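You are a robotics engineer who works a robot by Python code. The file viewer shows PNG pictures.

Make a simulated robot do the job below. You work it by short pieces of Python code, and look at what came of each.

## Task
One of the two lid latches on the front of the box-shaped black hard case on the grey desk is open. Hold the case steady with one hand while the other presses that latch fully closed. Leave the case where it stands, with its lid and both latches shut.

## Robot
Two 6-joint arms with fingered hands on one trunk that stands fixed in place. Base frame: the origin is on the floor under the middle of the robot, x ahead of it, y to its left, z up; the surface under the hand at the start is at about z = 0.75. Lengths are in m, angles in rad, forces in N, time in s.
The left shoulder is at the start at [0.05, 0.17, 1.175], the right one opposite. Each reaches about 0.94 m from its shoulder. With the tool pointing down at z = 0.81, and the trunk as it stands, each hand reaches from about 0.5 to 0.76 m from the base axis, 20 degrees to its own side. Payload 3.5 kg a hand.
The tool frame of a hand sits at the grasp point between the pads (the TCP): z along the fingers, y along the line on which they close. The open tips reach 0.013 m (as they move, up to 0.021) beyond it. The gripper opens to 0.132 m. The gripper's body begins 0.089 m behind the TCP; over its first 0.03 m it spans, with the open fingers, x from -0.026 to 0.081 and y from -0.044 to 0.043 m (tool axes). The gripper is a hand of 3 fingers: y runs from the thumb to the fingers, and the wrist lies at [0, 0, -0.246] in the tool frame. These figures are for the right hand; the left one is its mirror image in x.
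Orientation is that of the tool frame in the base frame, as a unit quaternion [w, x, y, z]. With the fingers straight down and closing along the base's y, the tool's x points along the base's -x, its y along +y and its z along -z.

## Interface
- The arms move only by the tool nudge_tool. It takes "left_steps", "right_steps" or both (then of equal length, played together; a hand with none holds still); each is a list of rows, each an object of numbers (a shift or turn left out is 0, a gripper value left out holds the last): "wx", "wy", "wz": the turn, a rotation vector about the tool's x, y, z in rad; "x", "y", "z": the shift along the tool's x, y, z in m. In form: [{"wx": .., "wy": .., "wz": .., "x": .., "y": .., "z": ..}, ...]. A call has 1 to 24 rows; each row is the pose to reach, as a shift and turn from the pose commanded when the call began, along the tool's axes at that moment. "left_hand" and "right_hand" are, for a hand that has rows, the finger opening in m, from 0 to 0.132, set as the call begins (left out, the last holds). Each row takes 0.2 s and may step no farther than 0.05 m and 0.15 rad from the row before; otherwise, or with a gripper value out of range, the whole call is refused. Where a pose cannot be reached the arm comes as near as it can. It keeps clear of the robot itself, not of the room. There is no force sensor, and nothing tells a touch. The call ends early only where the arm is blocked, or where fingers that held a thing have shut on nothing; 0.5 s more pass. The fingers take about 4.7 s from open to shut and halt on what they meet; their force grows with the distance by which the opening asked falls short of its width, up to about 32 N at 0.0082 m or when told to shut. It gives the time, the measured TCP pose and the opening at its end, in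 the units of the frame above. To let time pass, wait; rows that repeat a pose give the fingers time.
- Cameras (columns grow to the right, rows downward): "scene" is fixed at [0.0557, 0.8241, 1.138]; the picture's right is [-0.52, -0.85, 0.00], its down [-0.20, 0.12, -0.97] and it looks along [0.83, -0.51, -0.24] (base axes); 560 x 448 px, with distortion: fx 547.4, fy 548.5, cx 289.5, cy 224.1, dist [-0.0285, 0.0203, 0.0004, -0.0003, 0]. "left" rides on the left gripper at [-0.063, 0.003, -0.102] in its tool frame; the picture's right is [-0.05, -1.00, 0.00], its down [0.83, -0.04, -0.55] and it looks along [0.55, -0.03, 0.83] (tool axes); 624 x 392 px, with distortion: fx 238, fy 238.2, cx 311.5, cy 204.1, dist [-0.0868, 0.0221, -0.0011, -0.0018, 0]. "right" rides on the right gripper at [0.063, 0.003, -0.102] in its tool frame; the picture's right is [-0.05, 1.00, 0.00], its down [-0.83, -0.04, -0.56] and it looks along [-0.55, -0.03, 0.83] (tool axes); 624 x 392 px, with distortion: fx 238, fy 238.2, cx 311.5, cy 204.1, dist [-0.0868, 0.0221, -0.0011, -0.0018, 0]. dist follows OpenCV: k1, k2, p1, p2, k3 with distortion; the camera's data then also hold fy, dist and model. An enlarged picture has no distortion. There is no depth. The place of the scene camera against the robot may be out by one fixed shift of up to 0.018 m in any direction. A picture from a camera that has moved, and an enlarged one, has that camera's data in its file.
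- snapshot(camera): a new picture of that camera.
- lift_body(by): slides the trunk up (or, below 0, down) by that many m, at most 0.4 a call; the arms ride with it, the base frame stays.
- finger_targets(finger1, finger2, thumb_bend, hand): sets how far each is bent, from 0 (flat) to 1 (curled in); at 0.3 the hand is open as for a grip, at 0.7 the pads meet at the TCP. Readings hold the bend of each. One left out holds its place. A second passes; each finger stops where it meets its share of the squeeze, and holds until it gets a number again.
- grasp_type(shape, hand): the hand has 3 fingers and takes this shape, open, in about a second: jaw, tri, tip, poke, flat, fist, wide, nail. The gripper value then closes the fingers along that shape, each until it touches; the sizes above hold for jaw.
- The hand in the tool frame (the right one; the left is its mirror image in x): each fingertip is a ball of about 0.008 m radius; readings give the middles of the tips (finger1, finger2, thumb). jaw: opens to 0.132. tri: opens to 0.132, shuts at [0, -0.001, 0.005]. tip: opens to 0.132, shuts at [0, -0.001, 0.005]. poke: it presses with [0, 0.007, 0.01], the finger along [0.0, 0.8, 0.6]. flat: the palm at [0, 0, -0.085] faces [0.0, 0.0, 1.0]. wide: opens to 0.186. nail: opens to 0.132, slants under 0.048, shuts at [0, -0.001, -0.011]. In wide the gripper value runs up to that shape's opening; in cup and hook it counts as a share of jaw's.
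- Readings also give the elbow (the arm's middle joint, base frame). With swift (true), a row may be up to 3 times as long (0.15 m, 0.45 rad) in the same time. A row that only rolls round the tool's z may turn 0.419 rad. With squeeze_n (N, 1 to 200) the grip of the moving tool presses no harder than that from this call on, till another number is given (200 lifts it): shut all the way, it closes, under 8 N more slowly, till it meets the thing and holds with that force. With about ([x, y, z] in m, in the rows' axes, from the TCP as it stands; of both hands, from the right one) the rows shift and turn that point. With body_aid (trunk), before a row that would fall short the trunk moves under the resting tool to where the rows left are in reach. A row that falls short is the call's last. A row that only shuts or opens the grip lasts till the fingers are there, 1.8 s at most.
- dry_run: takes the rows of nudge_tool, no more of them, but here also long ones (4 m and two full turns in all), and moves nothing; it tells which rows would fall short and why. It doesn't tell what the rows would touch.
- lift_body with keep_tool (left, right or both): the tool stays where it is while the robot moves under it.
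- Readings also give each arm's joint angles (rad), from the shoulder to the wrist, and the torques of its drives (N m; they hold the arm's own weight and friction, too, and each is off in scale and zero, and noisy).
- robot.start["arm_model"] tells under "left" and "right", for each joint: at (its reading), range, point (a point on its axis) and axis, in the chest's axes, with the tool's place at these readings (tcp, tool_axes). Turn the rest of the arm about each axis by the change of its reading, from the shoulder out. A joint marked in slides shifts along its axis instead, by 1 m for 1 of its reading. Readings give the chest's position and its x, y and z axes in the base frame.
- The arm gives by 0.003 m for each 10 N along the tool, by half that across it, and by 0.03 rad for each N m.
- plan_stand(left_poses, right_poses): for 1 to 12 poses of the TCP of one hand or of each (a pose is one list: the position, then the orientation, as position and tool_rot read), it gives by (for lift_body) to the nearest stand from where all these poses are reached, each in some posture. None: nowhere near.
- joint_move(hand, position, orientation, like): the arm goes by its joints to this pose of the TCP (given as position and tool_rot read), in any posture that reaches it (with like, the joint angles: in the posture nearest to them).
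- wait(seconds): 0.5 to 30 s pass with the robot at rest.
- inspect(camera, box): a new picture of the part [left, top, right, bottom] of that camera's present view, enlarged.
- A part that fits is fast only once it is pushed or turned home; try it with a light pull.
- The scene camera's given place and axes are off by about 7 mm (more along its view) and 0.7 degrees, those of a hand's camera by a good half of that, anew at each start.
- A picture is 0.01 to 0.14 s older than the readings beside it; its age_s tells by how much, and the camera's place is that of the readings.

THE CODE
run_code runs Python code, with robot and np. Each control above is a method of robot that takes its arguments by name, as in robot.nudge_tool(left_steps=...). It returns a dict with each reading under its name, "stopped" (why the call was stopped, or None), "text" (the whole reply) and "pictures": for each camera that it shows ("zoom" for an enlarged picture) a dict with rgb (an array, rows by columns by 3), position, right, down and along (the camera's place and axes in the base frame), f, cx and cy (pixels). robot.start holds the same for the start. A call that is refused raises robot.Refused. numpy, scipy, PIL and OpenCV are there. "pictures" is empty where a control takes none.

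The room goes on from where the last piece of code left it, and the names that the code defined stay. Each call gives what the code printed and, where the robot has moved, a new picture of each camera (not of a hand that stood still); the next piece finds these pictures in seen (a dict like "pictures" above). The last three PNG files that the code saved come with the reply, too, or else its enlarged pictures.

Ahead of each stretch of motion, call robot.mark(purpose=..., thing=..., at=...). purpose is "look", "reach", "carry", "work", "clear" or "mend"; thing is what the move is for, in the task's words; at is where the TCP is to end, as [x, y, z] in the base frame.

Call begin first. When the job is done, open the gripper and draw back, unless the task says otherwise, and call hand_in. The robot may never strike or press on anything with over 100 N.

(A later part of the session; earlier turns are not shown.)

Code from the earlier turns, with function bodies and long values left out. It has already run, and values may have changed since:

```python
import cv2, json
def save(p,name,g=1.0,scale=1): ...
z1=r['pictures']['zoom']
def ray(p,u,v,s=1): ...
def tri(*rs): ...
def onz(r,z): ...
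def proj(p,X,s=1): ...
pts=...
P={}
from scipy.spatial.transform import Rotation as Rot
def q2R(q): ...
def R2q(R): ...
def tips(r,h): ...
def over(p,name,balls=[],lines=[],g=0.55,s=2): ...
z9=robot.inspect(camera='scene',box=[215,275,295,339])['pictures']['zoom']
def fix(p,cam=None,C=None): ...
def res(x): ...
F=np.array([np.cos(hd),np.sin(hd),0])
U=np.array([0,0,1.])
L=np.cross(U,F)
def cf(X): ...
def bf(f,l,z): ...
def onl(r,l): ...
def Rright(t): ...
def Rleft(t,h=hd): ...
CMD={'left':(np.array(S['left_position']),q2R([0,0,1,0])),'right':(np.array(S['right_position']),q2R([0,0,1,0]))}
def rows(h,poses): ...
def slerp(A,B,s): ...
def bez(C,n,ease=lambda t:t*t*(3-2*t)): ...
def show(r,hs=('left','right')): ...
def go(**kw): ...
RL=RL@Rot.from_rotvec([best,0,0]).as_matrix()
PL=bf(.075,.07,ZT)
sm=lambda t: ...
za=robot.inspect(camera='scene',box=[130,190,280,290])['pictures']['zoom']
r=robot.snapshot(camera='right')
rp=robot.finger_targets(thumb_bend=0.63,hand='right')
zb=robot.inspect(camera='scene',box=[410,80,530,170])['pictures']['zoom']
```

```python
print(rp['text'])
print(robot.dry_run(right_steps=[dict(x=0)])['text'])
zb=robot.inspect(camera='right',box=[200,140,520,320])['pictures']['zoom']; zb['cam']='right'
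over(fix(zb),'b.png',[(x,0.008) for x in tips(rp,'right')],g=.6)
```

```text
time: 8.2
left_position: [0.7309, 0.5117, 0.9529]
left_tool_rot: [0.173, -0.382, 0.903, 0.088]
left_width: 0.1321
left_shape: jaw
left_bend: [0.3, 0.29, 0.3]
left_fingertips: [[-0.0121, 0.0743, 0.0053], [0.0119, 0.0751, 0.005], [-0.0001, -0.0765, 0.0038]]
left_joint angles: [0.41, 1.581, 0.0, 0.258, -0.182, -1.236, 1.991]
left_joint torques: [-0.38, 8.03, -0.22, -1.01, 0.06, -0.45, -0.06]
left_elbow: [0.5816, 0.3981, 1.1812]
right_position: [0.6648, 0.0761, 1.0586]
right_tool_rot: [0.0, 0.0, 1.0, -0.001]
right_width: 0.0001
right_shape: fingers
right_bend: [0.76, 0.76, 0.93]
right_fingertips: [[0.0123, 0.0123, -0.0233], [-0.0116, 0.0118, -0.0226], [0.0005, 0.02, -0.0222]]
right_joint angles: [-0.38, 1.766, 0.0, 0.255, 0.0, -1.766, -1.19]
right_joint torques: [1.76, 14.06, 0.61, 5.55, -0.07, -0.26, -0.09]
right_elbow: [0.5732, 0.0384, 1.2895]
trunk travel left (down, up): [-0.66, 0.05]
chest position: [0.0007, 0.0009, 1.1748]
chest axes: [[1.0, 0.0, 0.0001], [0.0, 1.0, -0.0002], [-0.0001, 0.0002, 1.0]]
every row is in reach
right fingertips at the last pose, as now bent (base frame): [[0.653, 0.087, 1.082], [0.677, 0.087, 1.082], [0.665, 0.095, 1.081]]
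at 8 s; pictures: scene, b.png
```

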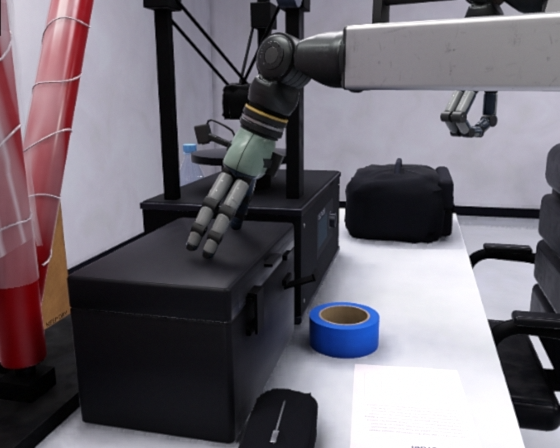

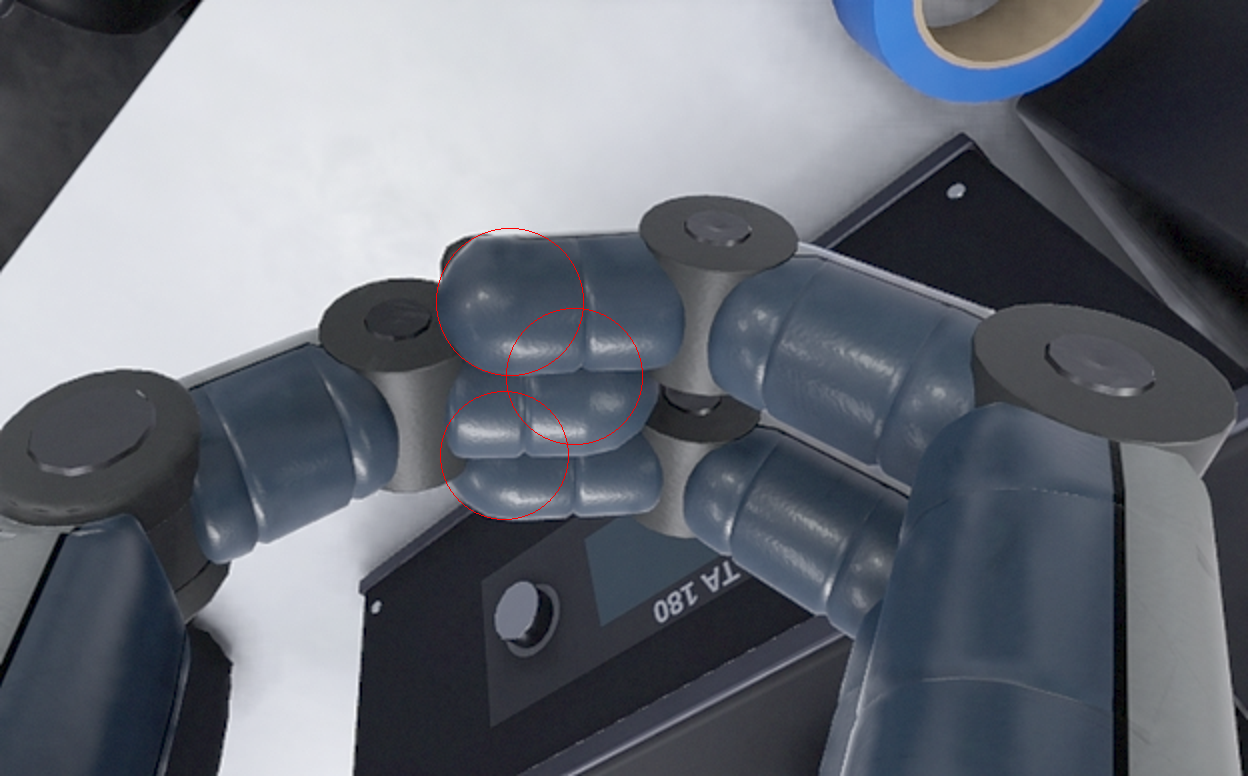

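```python
RR=Rot.from_rotvec([0,0,np.radians(-4)]).as_matrix()@Rright(np.radians(30))
PR=bf(-.085,0,.880)
p0,R0=CMD['right']; n=16
path=bez([p0,p0+.08*L+.01*F-.02*U,PR-.09*F+.04*U,PR],n)
RP=[(p,slerp(R0,RR,sm((i+1)/14))) for i,p in enumerate(path)]
LP2=[(PL-[0,0,.009+.004*sm((i+1)/n)],RL) for i in range(n)]
d=robot.dry_run(right_steps=rows('right',RP),left_steps=rows('left',LP2))['text']; print(d)
if d.startswith('every row'):
    robot.mark(purpose='reach',thing='open lid latch',at=PR.tolist())
    rr=go(right=RP,left=LP2)
    za=robot.inspect(camera='scene',box=[250,210,400,330])['pictures']['zoom']; za['cam']='scene'
    over(fix(za),'a.png',[(x,0.008) for x in tips(rr,'right')],g=.6)
```

```text
every row is in reach
left fingertips at the last pose, as now bent (base frame): [[0.686, 0.572, 0.947], [0.67, 0.557, 0.938], [0.786, 0.46, 0.938]]
right fingertips at the last pose, as now bent (base frame): [[0.649, 0.349, 0.902], [0.665, 0.33, 0.902], [0.661, 0.343, 0.909]]
t 12.2 stopped None chest [0.0005, 0.0006, 1.1743]
left tcp [0.0745 0.0689 0.9534] err [-0.0005 -0.0011  0.0114] rot err [ 0.0053 -0.0089 -0.0053]
  tips [array([0.0864, 0.1434, 0.9553]), array([0.0634, 0.1434, 0.9457]), array([ 0.0769, -0.0055,  0.9476])] [[-0.0121, 0.0743, 0.0053], [0.0128, 0.0744, 0.0054], [0.0003, -0.0746, 0.0038]] [0.3, 0.3, 0.3]
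  q [0.408, 1.58, 0.0, 0.257, -0.183, -1.23, 1.995] tq [-0.03, 0.8, -0.21, -3.68, 0.59, -1.55, -0.12]
right tcp [-0.0861 -0.0005  0.8782] err [-0.0011 -0.0005 -0.0018] rot err [0.0025 0.0019 0.    ]
  tips [array([-0.0992,  0.0127,  0.9005]), array([-0.1005, -0.0112,  0.8997]), array([-0.0952,  0.0005,  0.9066])] [[0.0123, 0.0123, -0.0233], [-0.0116, 0.0118, -0.0226], [0.0005, 0.02, -0.0222]] [0.76, 0.76, 0.93]
  q [-0.688, 1.288, 0.0, 0.197, 0.133, -0.246, -0.145] tq [1.94, 13.25, 0.48, -5.78, -0.01, 0.53, 0.01]
at 12 s; pictures: scene, right, a.png
```

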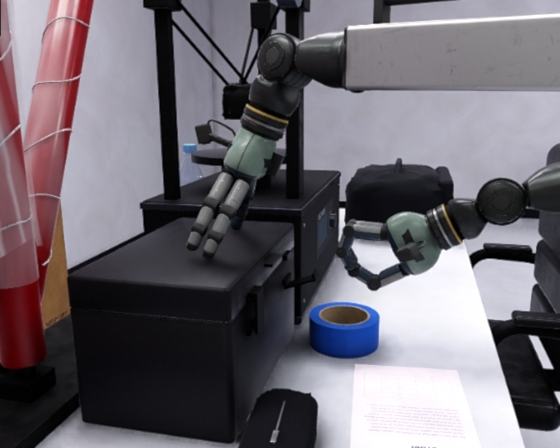

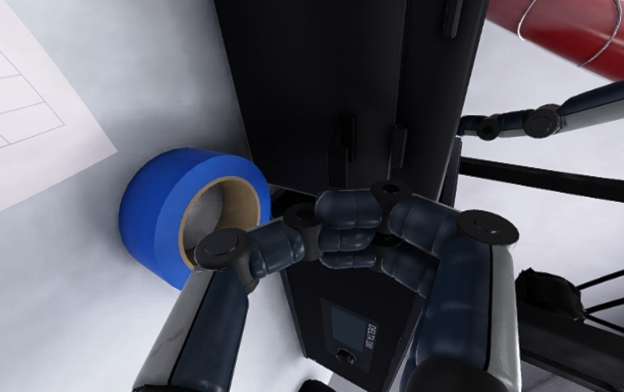

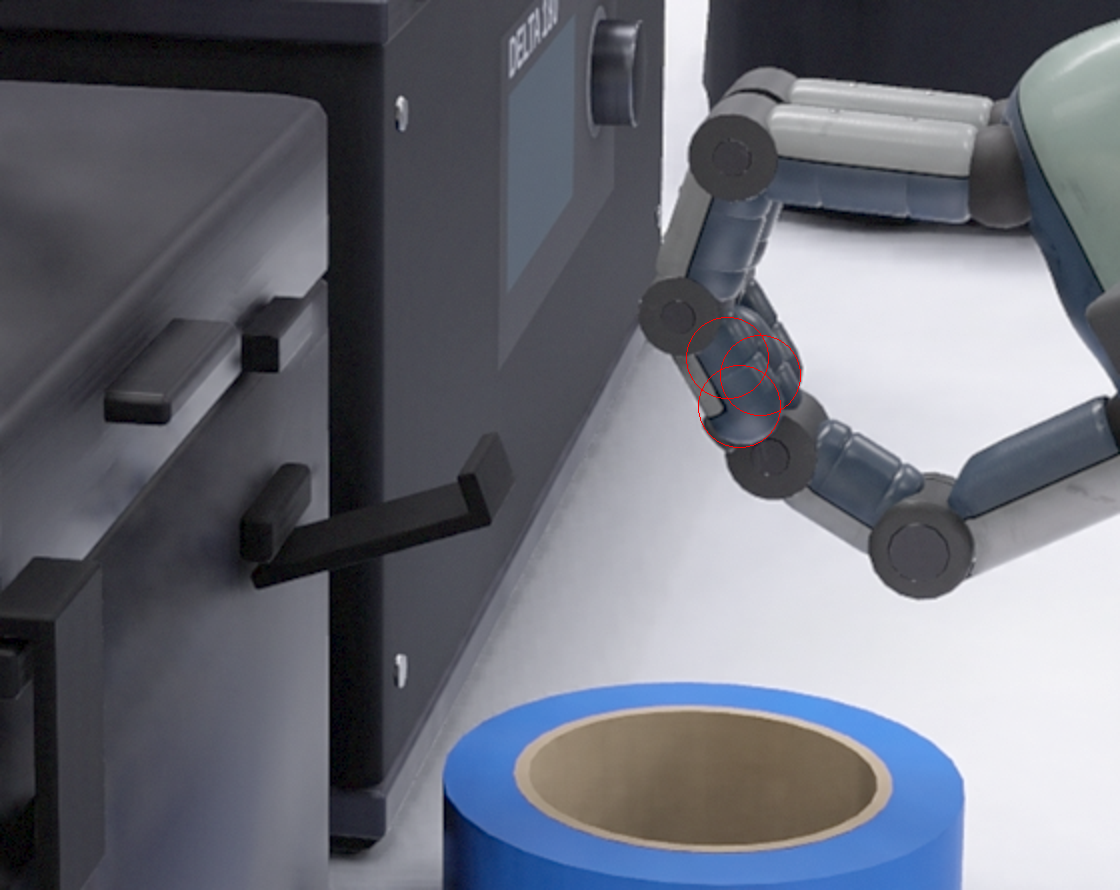

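```python
robot.mark(purpose='mend',thing='right thumb caught between the fingers',at=PR.tolist())
rp=robot.finger_targets(finger1=0.56,finger2=0.56,thumb_bend=0.52,hand='right'); show(rp)
za=robot.inspect(camera='scene',box=[250,210,400,330])['pictures']['zoom']; za['cam']='scene'
over(fix(za),'a.png',[(x,0.008) for x in tips(rp,'right')],g=.6)
```

```text
t 13.6 stopped None chest [0.0005, 0.0006, 1.1743]
left tcp [0.0745 0.0689 0.9534] err [-0.0005 -0.0011  0.0114] rot err [ 0.0053 -0.0089 -0.0053]
  tips [array([0.0864, 0.1434, 0.9553]), array([0.0634, 0.1434, 0.9457]), array([ 0.0769, -0.0055,  0.9476])] [[-0.0121, 0.0743, 0.0053], [0.0128, 0.0744, 0.0054], [0.0003, -0.0746, 0.0038]] [0.3, 0.3, 0.3]
  q [0.408, 1.58, 0.0, 0.257, -0.183, -1.23, 1.995] tq [-0.15, 0.98, -0.57, -3.35, 0.56, -1.5, -0.14]
right tcp [-0.0854 -0.0015  0.8782] err [-0.0004 -0.0015 -0.0018] rot err [0.0025 0.0019 0.    ]
  tips [array([-0.0928,  0.0121,  0.8874]), array([-0.0956, -0.0125,  0.8861]), array([-0.0914, -0.0016,  0.8874])] [[0.013, 0.0038, -0.0118], [-0.0117, 0.0021, -0.0122], [-0.0005, 0.005, -0.0098]] [0.77, 0.77, 0.75]
  q [-0.688, 1.29, 0.0, 0.199, 0.136, -0.246, -0.15] tq [2.04, 14.09, 0.82, -5.76, -0.11, 0.65, -0.04]
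at 14 s; pictures: scene, a.png
```

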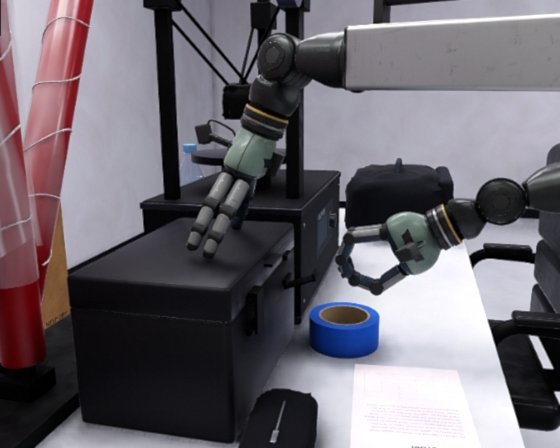

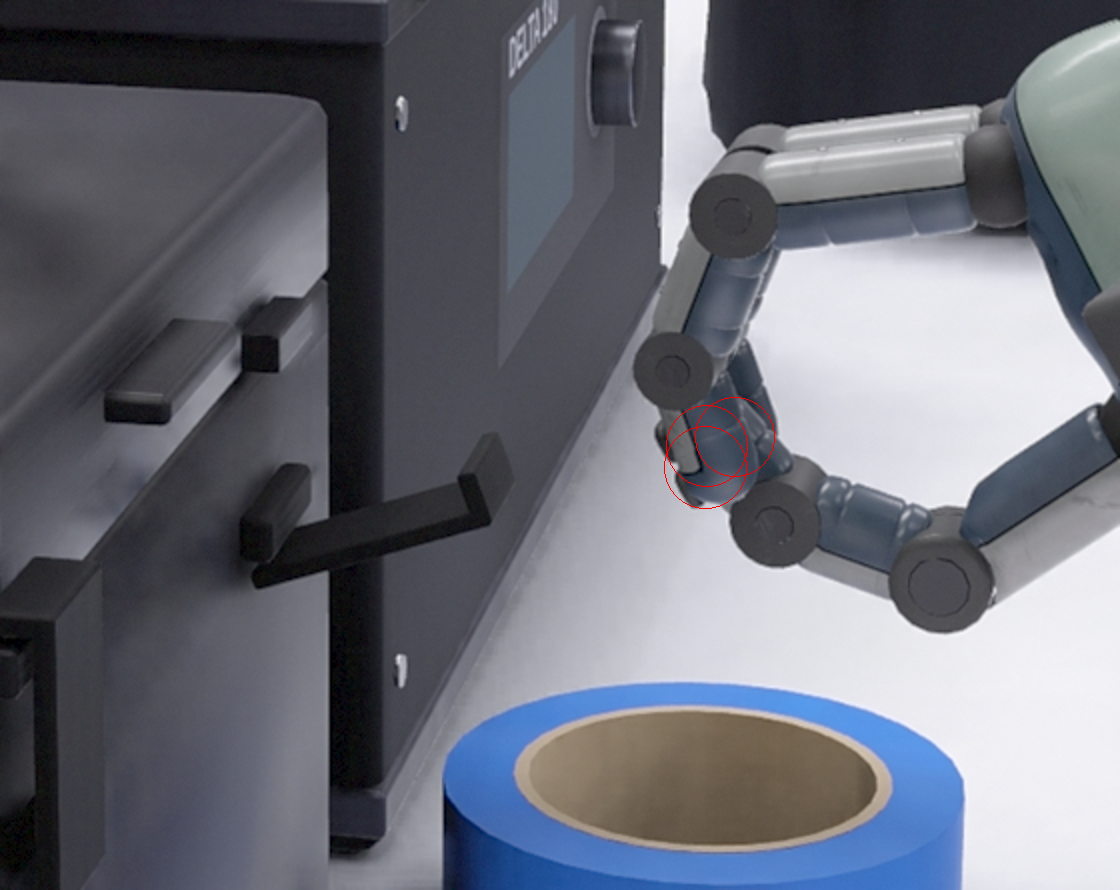

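```python
print(robot.dry_run(right_steps=[dict(x=0)])['text'], tips(rp,'right'))
rp=robot.finger_targets(finger1=0.56,finger2=0.56,thumb_bend=0.52,hand='right'); show(rp)
za=robot.inspect(camera='scene',box=[250,210,400,330])['pictures']['zoom']; za['cam']='scene'
over(fix(za),'a.png',[(x,0.008) for x in tips(rp,'right')],g=.6)
```

```text
every row is in reach
right fingertips at the last pose, as now bent (base frame): [[0.653, 0.352, 0.889], [0.669, 0.334, 0.889], [0.663, 0.345, 0.89]] [[0.6537 0.3525 0.8874]
 [0.6691 0.3331 0.8861]
 [0.6644 0.3439 0.8874]]
t 15.0 stopped None chest [0.0005, 0.0005, 1.1743]
left tcp [0.0744 0.0688 0.9535] err [-0.0006 -0.0012  0.0115] rot err [ 0.0053 -0.0089 -0.0053]
  tips [array([0.0863, 0.1433, 0.9554]), array([0.0633, 0.1433, 0.9458]), array([ 0.0769, -0.0056,  0.9477])] [[-0.0121, 0.0743, 0.0053], [0.0128, 0.0744, 0.0054], [0.0003, -0.0746, 0.0038]] [0.3, 0.3, 0.3]
  q [0.408, 1.58, 0.0, 0.257, -0.183, -1.232, 1.995] tq [-0.27, 0.85, -0.16, -2.97, 0.46, -1.55, -0.09]
right tcp [-0.0854 -0.0015  0.8783] err [-0.0004 -0.0015 -0.0017] rot err [0.0025 0.0019 0.    ]
  tips [array([-0.0649,  0.0089,  0.9031]), array([-0.0666, -0.015 ,  0.902 ]), array([-0.1012, -0.0008,  0.8427])] [[0.0118, 0.0313, 0.0046], [-0.0122, 0.0304, 0.0051], [-0.0004, -0.0387, 0.0042]] [0.56, 0.56, 0.52]
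  q [-0.688, 1.29, 0.0, 0.199, 0.136, -0.246, -0.15] tq [1.53, 13.16, 0.72, -5.6, -0.12, 0.68, 0.02]
at 15 s; pictures: scene, right, a.png
```

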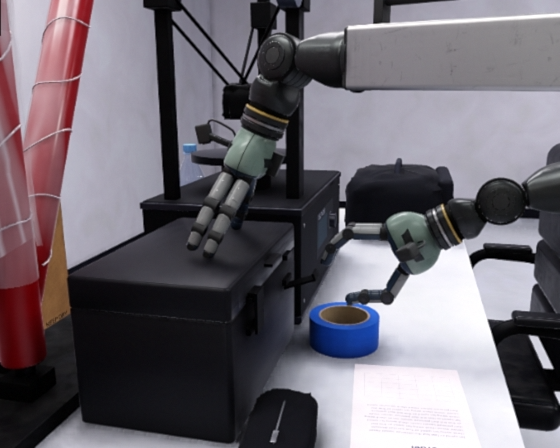

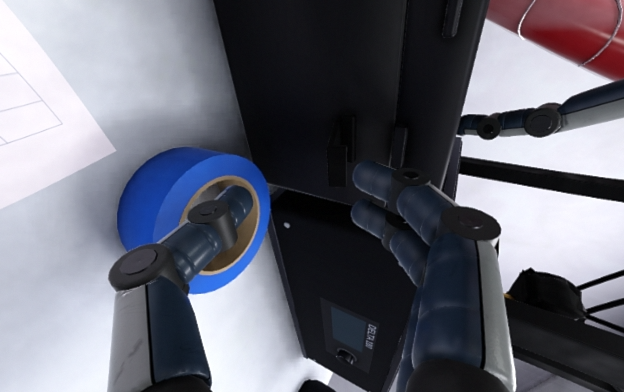

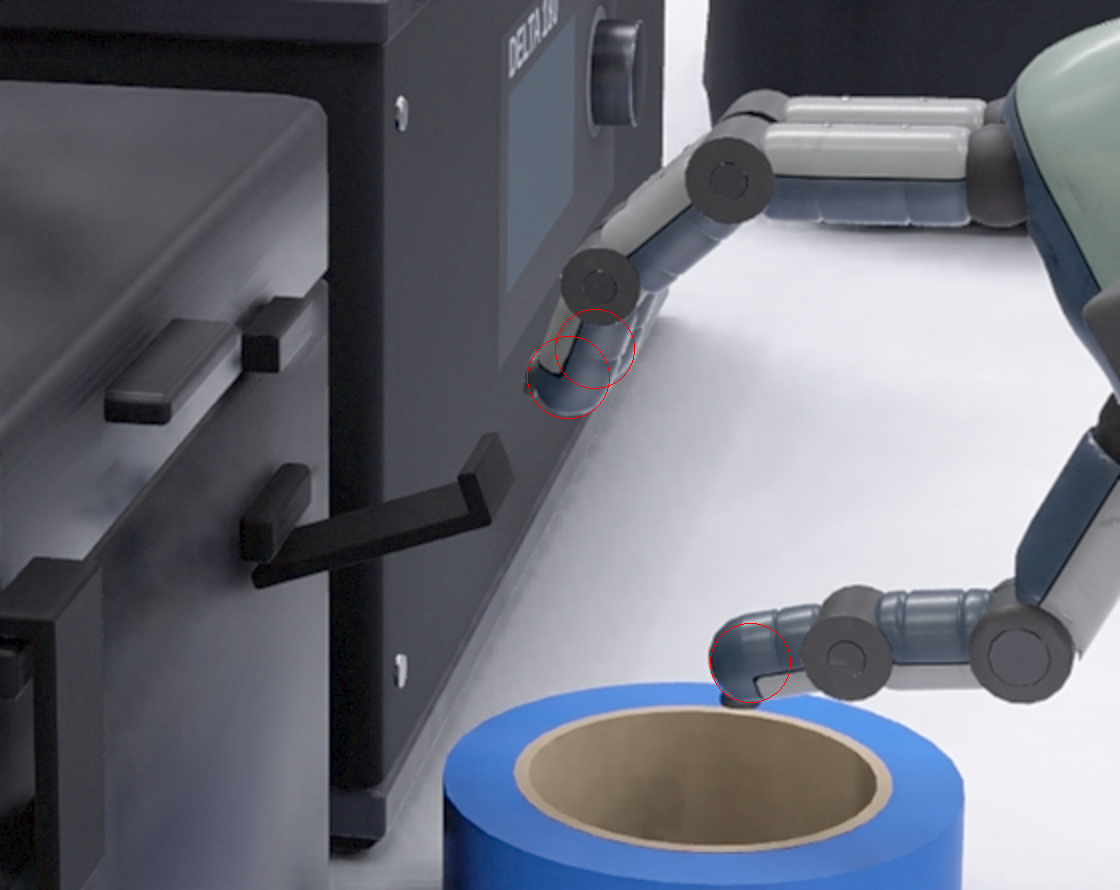

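```python
H=np.array([-.003,.8675])
def lat(a,r,o): a=np.radians(a); return H+r*np.array([-np.sin(a),np.cos(a)])-o*np.array([np.cos(a),np.sin(a)])
def latlines(a,l0=0):
    prof=[lat(a,-.004,.0105),lat(a,.047,.0105),lat(a,.047,-.001)]
    out=[]
    for l in(-.0136,.0136):
        for i in(0,1): out.append((bf(prof[i][0],l+l0,prof[i][1]),bf(prof[i+1][0],l+l0,prof[i+1][1])))
    for p in prof: out.append((bf(p[0],l0-.0136,p[1]),bf(p[0],l0+.0136,p[1])))
    return out
zb=robot.inspect(camera='right',box=[290,100,470,212])['pictures']['zoom']; zb['cam']='right'
over(fix(zb),'b.png',[(x,0.008) for x in tips(rp,'right')]+[(P[k],0) for k in pts],latlines(70),g=.4)
RW=Rot.from_rotvec([0,0,np.radians(-5.8)]).as_matrix()@Rright(np.radians(21))
TH=np.array([0,-.0387,.0042]); BIAS=-.0005*F-.001*L-.0017*U
def thumb_at(f,z,R=RW): return (bf(f,0,z)-R@TH-BIAS,R)
s0=lat(70,.038,.027)
app=bez([[-.101,0,.8427],[-.08,0,.843],[s0[0]-.012,0,s0[1]-.008],[s0[0],0,s0[1]]],6,lambda t:t**1.2)
W=[thumb_at(p[0],p[2],slerp(RR,RW,sm((i+1)/5))) for i,p in enumerate(app)]
W+=[thumb_at(*lat(a,.038,.019)) for a in (70,61,52,43,34,26,19,13)]
for p,R in W: print(cf(p+R@TH+BIAS),cf(p+R@np.array([.012,.031,.005])+BIAS),cf(p+R@np.array([-.012,.031,.005])+BIAS))
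print(robot.dry_run(right_steps=rows('right',W+[thumb_at(-.012,.9055)]))['text'])
```

```text
[-0.0946  0.      0.8429] [-0.0592  0.0095  0.9034] [-0.061  -0.0145  0.9035]
[-0.0863 -0.      0.8436] [-0.0532  0.0094  0.9054] [-0.0552 -0.0145  0.9054]
[-0.0771 -0.      0.8448] [-0.0469  0.0094  0.9081] [-0.049  -0.0146  0.9081]
[-0.0674 -0.      0.8469] [-0.0396  0.0093  0.9113] [-0.042  -0.0145  0.9113]
[-0.0576  0.      0.8502] [-0.0308  0.0093  0.9149] [-0.0332 -0.0145  0.9149]
[-0.0479 -0.      0.8551] [-0.0211  0.0093  0.9199] [-0.0236 -0.0145  0.9199]
[-0.0452  0.      0.8626] [-0.0184  0.0093  0.9274] [-0.0208 -0.0145  0.9274]
[-0.0454 -0.      0.8693] [-0.0186  0.0093  0.9341] [-0.0211 -0.0145  0.9341]
[-0.0446 -0.      0.8759] [-0.0178  0.0093  0.9407] [-0.0203 -0.0145  0.9407]
[-0.0428 -0.      0.8823] [-0.016   0.0093  0.9471] [-0.0184 -0.0145  0.9471]
[-0.04   -0.      0.8884] [-0.0132  0.0093  0.9532] [-0.0156 -0.0145  0.9532]
[-0.0367  0.      0.8933] [-0.0099  0.0093  0.9581] [-0.0124 -0.0145  0.9581]
[-0.0333  0.      0.8972] [-0.0065  0.0093  0.962 ] [-0.009  -0.0145  0.962 ]
[-0.0301  0.      0.9003] [-0.0033  0.0093  0.965 ] [-0.0057 -0.0145  0.965 ]
every row is in reach
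right fingertips at the last pose, as now bent (base frame): [[0.731, 0.427, 0.972], [0.746, 0.409, 0.972], [0.718, 0.401, 0.908]]
at 15 s; pictures: scene, b.png
```

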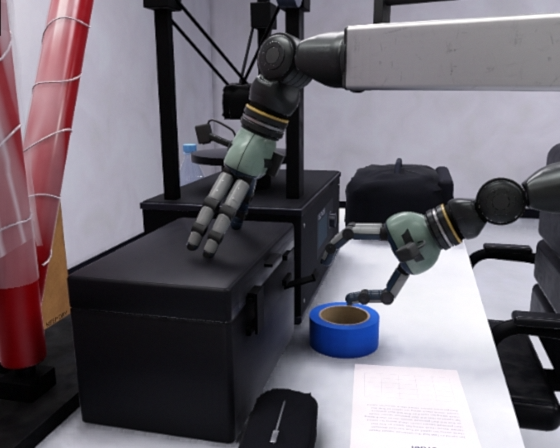

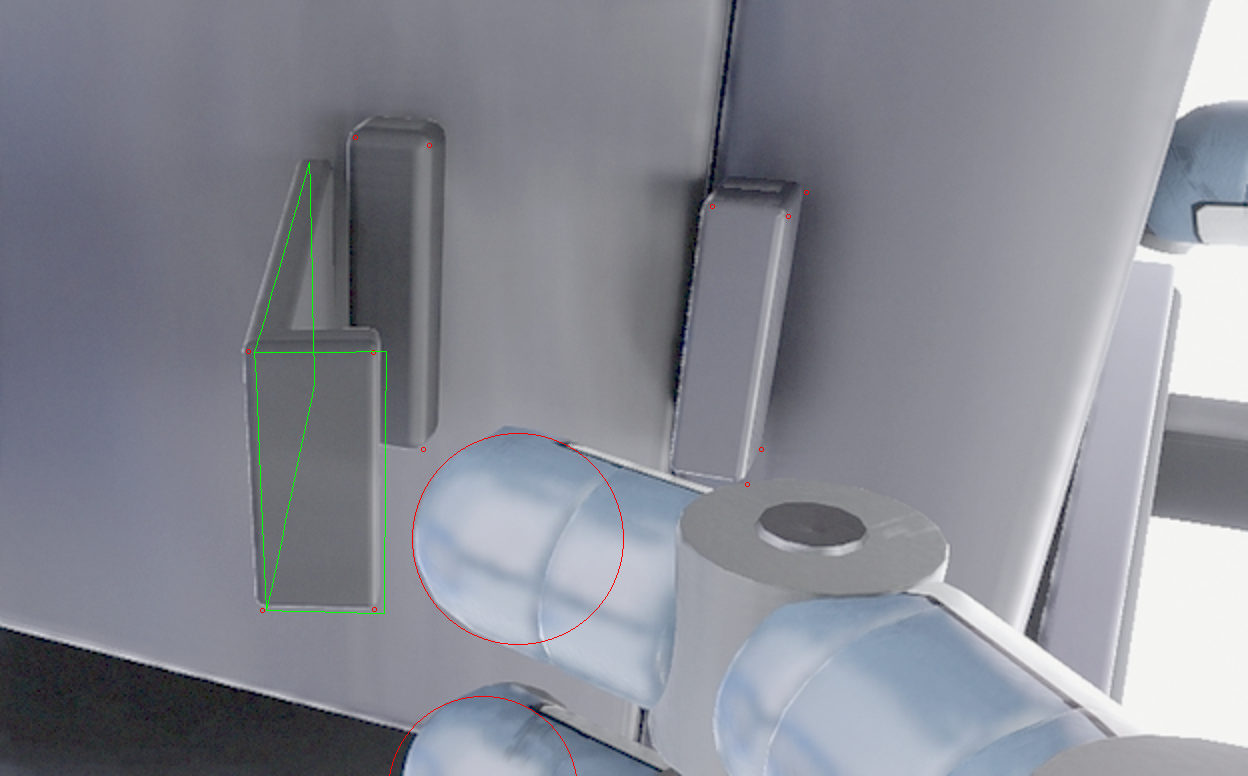

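```python
W+=[thumb_at(*lat(7,.038,.019)),thumb_at(*lat(2,.038,.019)),thumb_at(-.0205,.9055),thumb_at(-.019,.9055)]
robot.mark(purpose='work',thing='open lid latch',at=W[-1][0].tolist())
rr=go(right=W)
def look(rr,a=0):
    global za,zb
    za=robot.inspect(camera='scene',box=[240,235,340,315])['pictures']['zoom']; za['cam']='scene'
    over(fix(za),'a.png',[(x,0.008) for x in tips(rr,'right')],latlines(a),g=.5)
    uv=proj(fix(robot.snapshot(camera='right')['pictures']['right'],'right'),bf(-.01,0,.89))[0]
    zb=robot.inspect(camera='right',box=[int(max(0,uv[0]-100)),int(max(0,uv[1]-62)),int(min(624,uv[0]+100)),int(min(392,uv[1]+62))])['pictures']['zoom']; zb['cam']='right'
    over(fix(zb),'b.png',[(x,0.008) for x in tips(rr,'right')],latlines(a),g=.4)
look(rr)
```

```text
t 19.2 stopped None chest [0.0005, 0.0006, 1.1743]
left tcp [0.0744 0.0691 0.9534] err [-0.0006 -0.0009  0.0114] rot err [ 0.0061 -0.0107 -0.0054]
  tips [array([0.0863, 0.1436, 0.9553]), array([0.0634, 0.1436, 0.9456]), array([ 0.0769, -0.0053,  0.9477])] [[-0.0121, 0.0743, 0.0053], [0.0128, 0.0744, 0.0054], [0.0003, -0.0746, 0.0038]] [0.3, 0.3, 0.3]
  q [0.408, 1.58, 0.0, 0.257, -0.182, -1.23, 1.993] tq [-0.12, 1.09, -0.41, -3.22, 0.6, -1.44, -0.19]
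right tcp [-0.0086  0.0001  0.9459] err [0.     0.0001 0.0011] rot err [ 0.0012  0.0016 -0.0008]
  tips [array([0.0081, 0.0103, 0.9735]), array([ 0.0058, -0.0136,  0.9724]), array([-0.0242,  0.0018,  0.8945])] [[0.0118, 0.0313, 0.0046], [-0.0122, 0.0304, 0.0051], [0.0001, -0.0536, 0.0038]] [0.56, 0.56, 0.45]
  q [-0.712, 1.358, 0.0, 0.25, -0.127, -0.157, 0.134] tq [1.82, 14.32, 1.26, -4.74, -0.21, 0.85, 0.01]
at 19 s; pictures: scene, right, a.png, b.png
```

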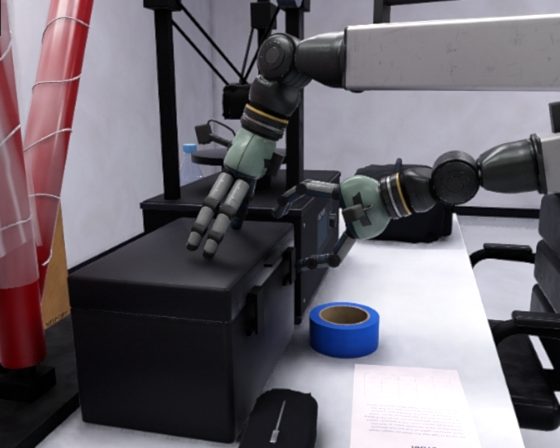

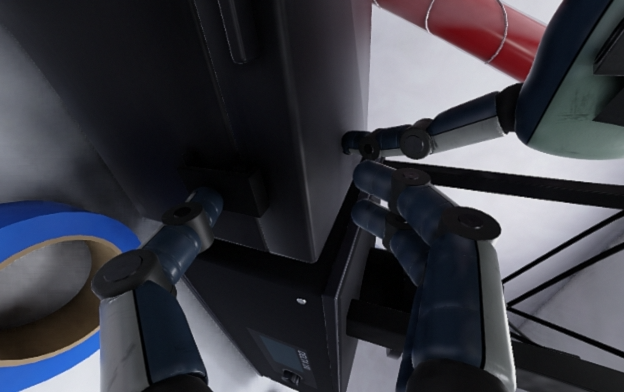

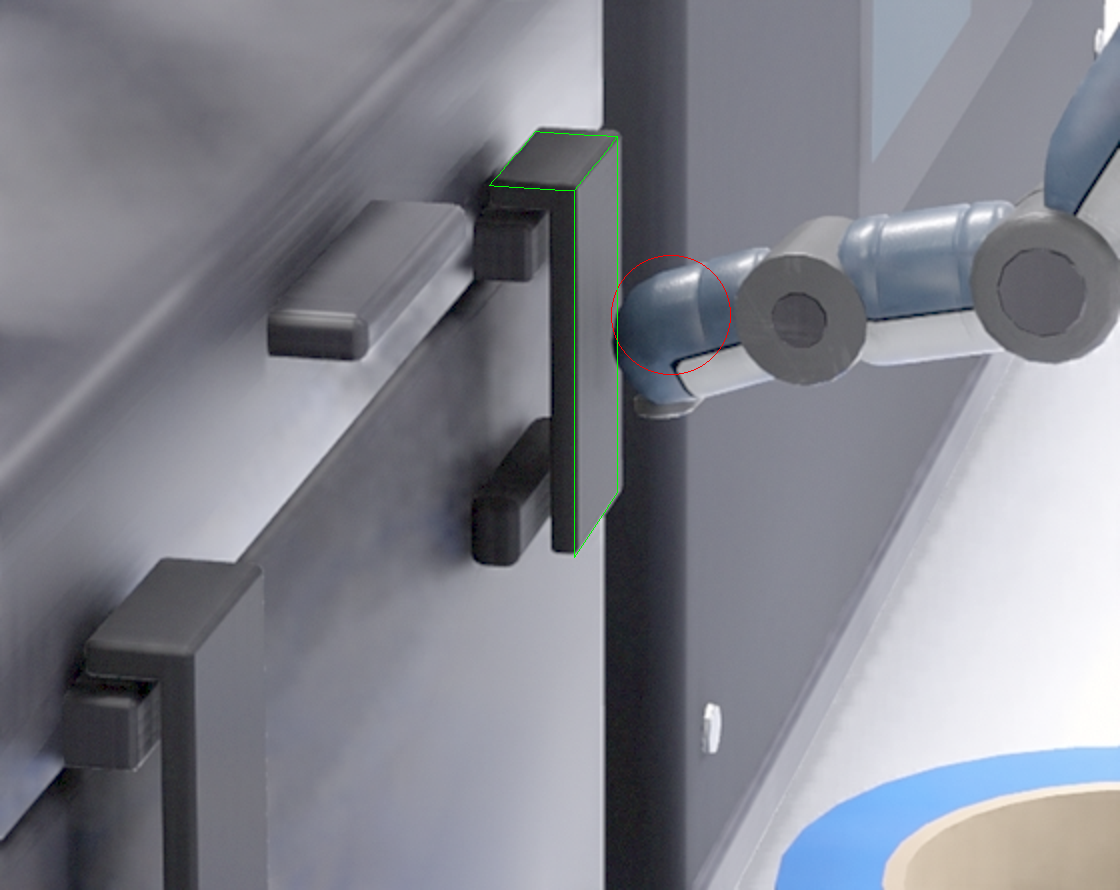

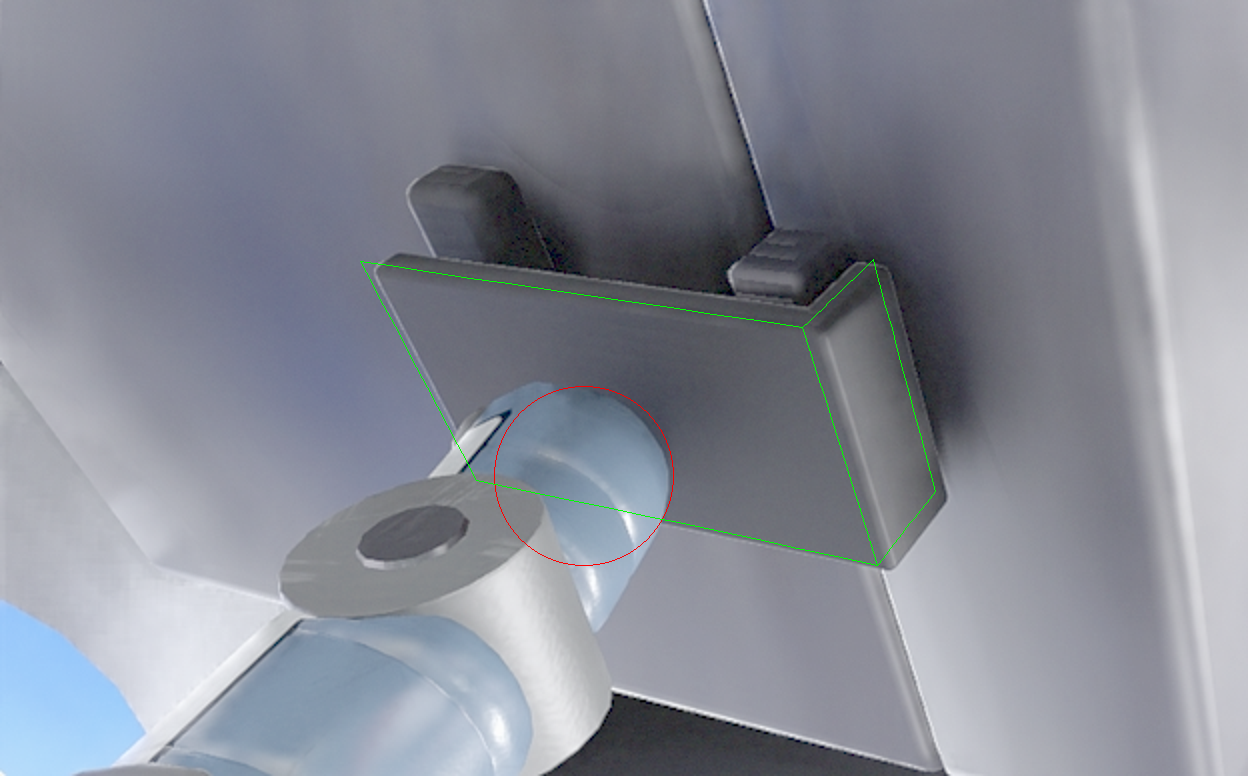

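```python
zc=robot.inspect(camera='scene',box=[255,240,335,304])['pictures']['zoom']; zc['cam']='scene'
over(fix(zc),'a.png',[],latlines(3),g=.45)
zd=robot.inspect(camera='scene',box=[215,275,295,339])['pictures']['zoom']; zd['cam']='scene'
def edge(z,l,zs=(0.868,0.908),f0=-.0135):
    g=cv2.GaussianBlur(z['rgb'].astype(np.float32).mean(2),(0,0),1); out=[]
    for h in np.linspace(*zs,25):
        u,v=proj(fix(z),bf(f0,l,h))[0]; u=int(round(u)); v=int(round(v))
        d=np.diff(g[v,u-6:u+8]); i=np.argmax(d[1:-1])+1
        du=.5*(d[i-1]-d[i+1])/(d[i-1]-2*d[i]+d[i+1])
        out.append(cf(onl(ray(fix(z),u-6+i+.5+du,v),l)))
    out=np.array(out); c=np.polyfit(out[:,2],out[:,0],1); return -np.degrees(np.arctan(c[0])),out[:,0].mean(),np.std(out[:,0]-np.polyval(c,out[:,2]))
print('pressed',edge(zc,.0136),'other',edge(zd,.1917,f0=-.0127),'other before',edge(z9,.1917,f0=-.0127))
```

```text
pressed (np.float64(-0.049754463620468856), np.float64(-0.01385646684078256), np.float64(1.6085966661781107e-05)) other (np.float64(-0.0918565426469898), np.float64(-0.012794579133142539), np.float64(9.2879910903755e-06)) other before (np.float64(-0.129914550257439), np.float64(-0.012738872418233843), np.float64(1.0107415895369689e-05))
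at 19 s; pictures: a.png
```

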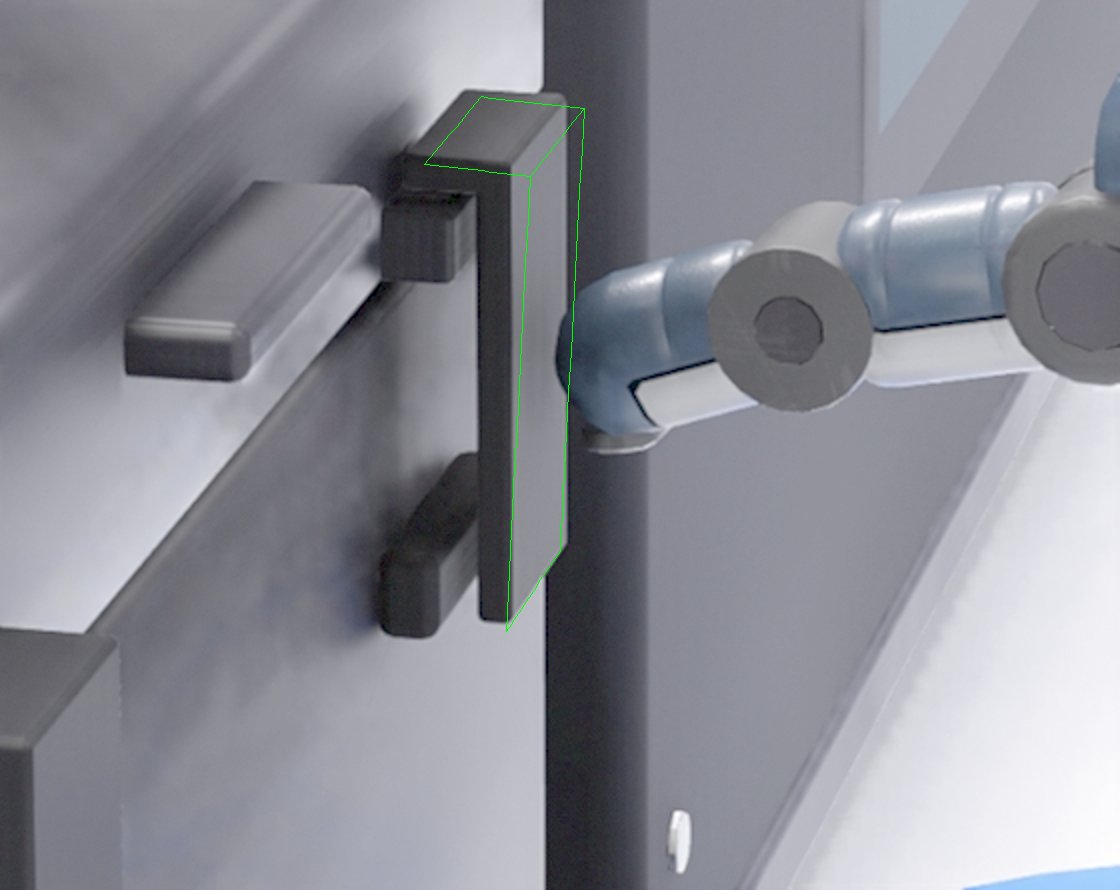

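```python
p0,R0=CMD['right']; PE=p0-.12*F+.05*U-.02*L
robot.mark(purpose='clear',thing='lid latch',at=PE.tolist())
rr=go(right=[(p,slerp(R0,RR,sm((i+1)/7))) for i,p in enumerate(bez([p0,p0-.05*F,PE+.03*F-.02*U,PE],7))])
zc=robot.inspect(camera='scene',box=[255,240,335,304])['pictures']['zoom']; zc['cam']='scene'; save(zc,'a.png',.45)
print(edge(zc,.0136))
```

```text
t 21.3 stopped None chest [0.0004, 0.0006, 1.1743]
left tcp [0.0744 0.0694 0.9535] err [-0.0006 -0.0006  0.0115] rot err [ 0.0053 -0.0089 -0.0053]
  tips [array([0.0863, 0.1439, 0.9554]), array([0.0633, 0.1439, 0.9458]), array([ 0.0769, -0.005 ,  0.9477])] [[-0.0121, 0.0743, 0.0053], [0.0128, 0.0744, 0.0054], [0.0003, -0.0746, 0.0038]] [0.3, 0.3, 0.3]
  q [0.408, 1.58, 0.0, 0.257, -0.185, -1.232, 1.995] tq [-0.82, 1.29, -0.28, -2.55, 0.81, -1.36, -0.12]
right tcp [-0.1287 -0.0191  0.9934] err [-0.0001  0.0009 -0.0014] rot err [ 0.0001 -0.0039  0.0028]
  tips [array([-0.1082, -0.0088,  1.0182]), array([-0.11  , -0.0328,  1.0172]), array([-0.1442, -0.0182,  0.9587])] [[0.0118, 0.0313, 0.0046], [-0.0122, 0.0304, 0.0051], [-0.0002, -0.0378, 0.0039]] [0.56, 0.56, 0.52]
  q [-0.648, 1.468, 0.0, 0.136, 0.148, -0.426, -0.169] tq [1.64, 12.51, 0.48, -1.8, -0.12, 0.55, 0.06]
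(np.float64(-0.08475527300469965), np.float64(-0.01385023982430119), np.float64(4.570437145111365e-06))
at 21 s; pictures: scene, right, a.png
```

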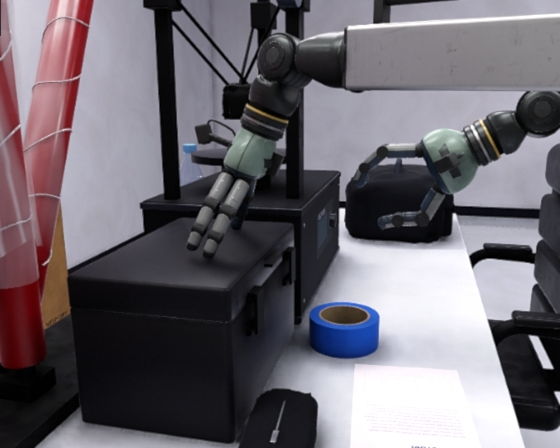

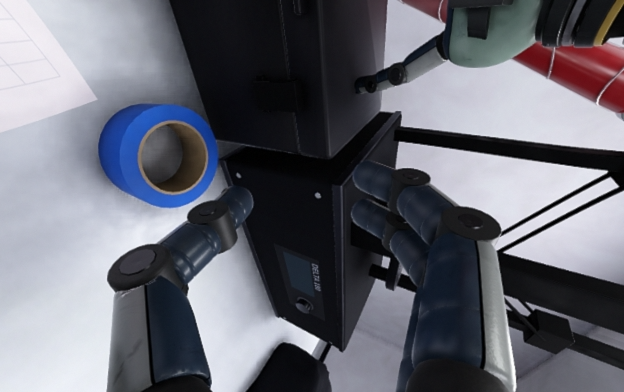

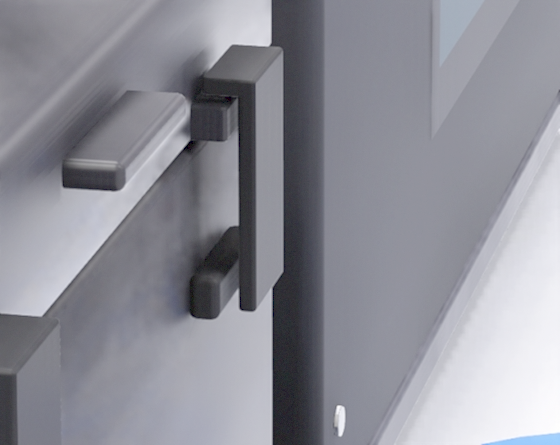

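```python
p0,R0=CMD['left']; PE=p0+[-.10,0,.14]
robot.mark(purpose='clear',thing='black hard case',at=PE.tolist())
rr=go(left=[(p,R0) for p in bez([p0,p0+.07*U,PE+[.05,0,-.02],PE],8)])
zc=robot.inspect(camera='scene',box=[255,240,335,304])['pictures']['zoom']; zc['cam']='scene'
zd=robot.inspect(camera='scene',box=[215,275,295,339])['pictures']['zoom']; zd['cam']='scene'
print(edge(zc,.0136),edge(zd,.1917,f0=-.0127))
ze=robot.inspect(camera='scene',box=[50,180,350,448])['pictures']['zoom']
save({'rgb':np.hstack([z1['rgb'],ze['rgb']])},'a.png',.55)
```

```text
t 23.5 stopped None chest [0.0002, 0.0013, 1.1756]
left tcp [0.0022 0.1423 1.0862] err [-0.0024  0.0012  0.0042] rot err [ 0.0046 -0.0007 -0.0023]
  tips [array([0.0143, 0.2168, 1.0881]), array([-0.0083,  0.2168,  1.0786]), array([0.0045, 0.0679, 1.0803])] [[-0.0121, 0.0743, 0.0053], [0.0124, 0.0744, 0.0057], [0.0003, -0.0746, 0.0038]] [0.3, 0.3, 0.31]
  q [0.478, 1.806, 0.0, 0.182, -0.152, -1.45, 1.883] tq [0.23, 12.31, -0.41, 5.61, -0.19, 0.31, -0.04]
right tcp [-0.1283 -0.0201  0.9932] err [ 0.0003 -0.0001 -0.0016] rot err [ 0.0022 -0.0033  0.0001]
  tips [array([-0.1078, -0.0097,  1.0179]), array([-0.1096, -0.0336,  1.017 ]), array([-0.1439, -0.0192,  0.9585])] [[0.0118, 0.0313, 0.0046], [-0.0122, 0.0304, 0.0051], [-0.0002, -0.0378, 0.0039]] [0.56, 0.56, 0.52]
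  q [-0.648, 1.468, 0.0, 0.136, 0.148, -0.426, -0.169] tq [1.59, 12.14, 0.27, -1.52, -0.02, 0.59, -0.08]
(np.float64(-0.08572938382761387), np.float64(-0.013853309046307131), np.float64(3.2770249536589467e-06)) (np.float64(-0.10597566980920844), np.float64(-0.012805525314436903), np.float64(1.0670780583842328e-05))
at 23 s; pictures: scene, left, a.png
```

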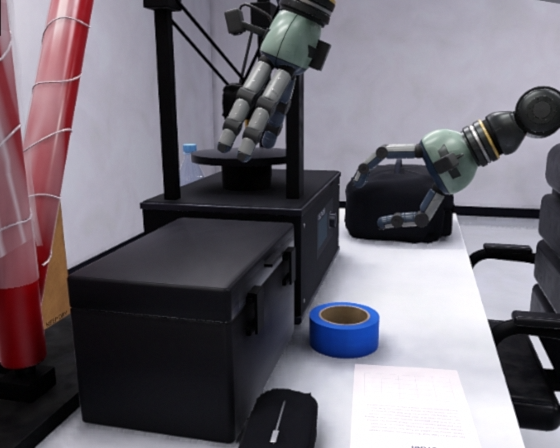

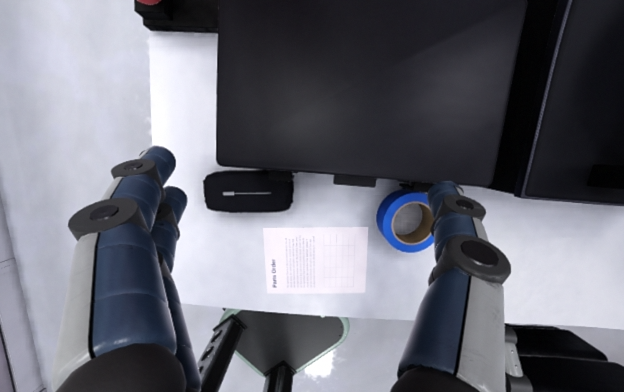

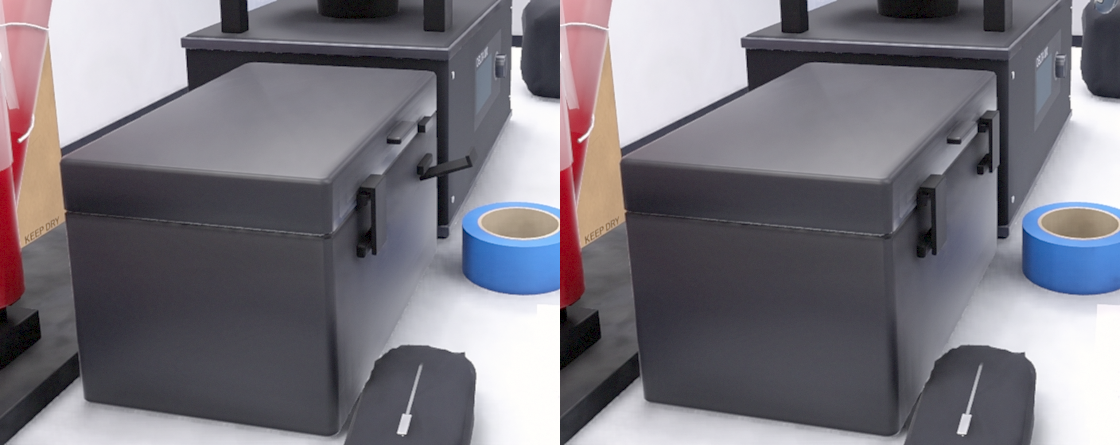

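Request:
hand_in()

```text
Handed in.
```

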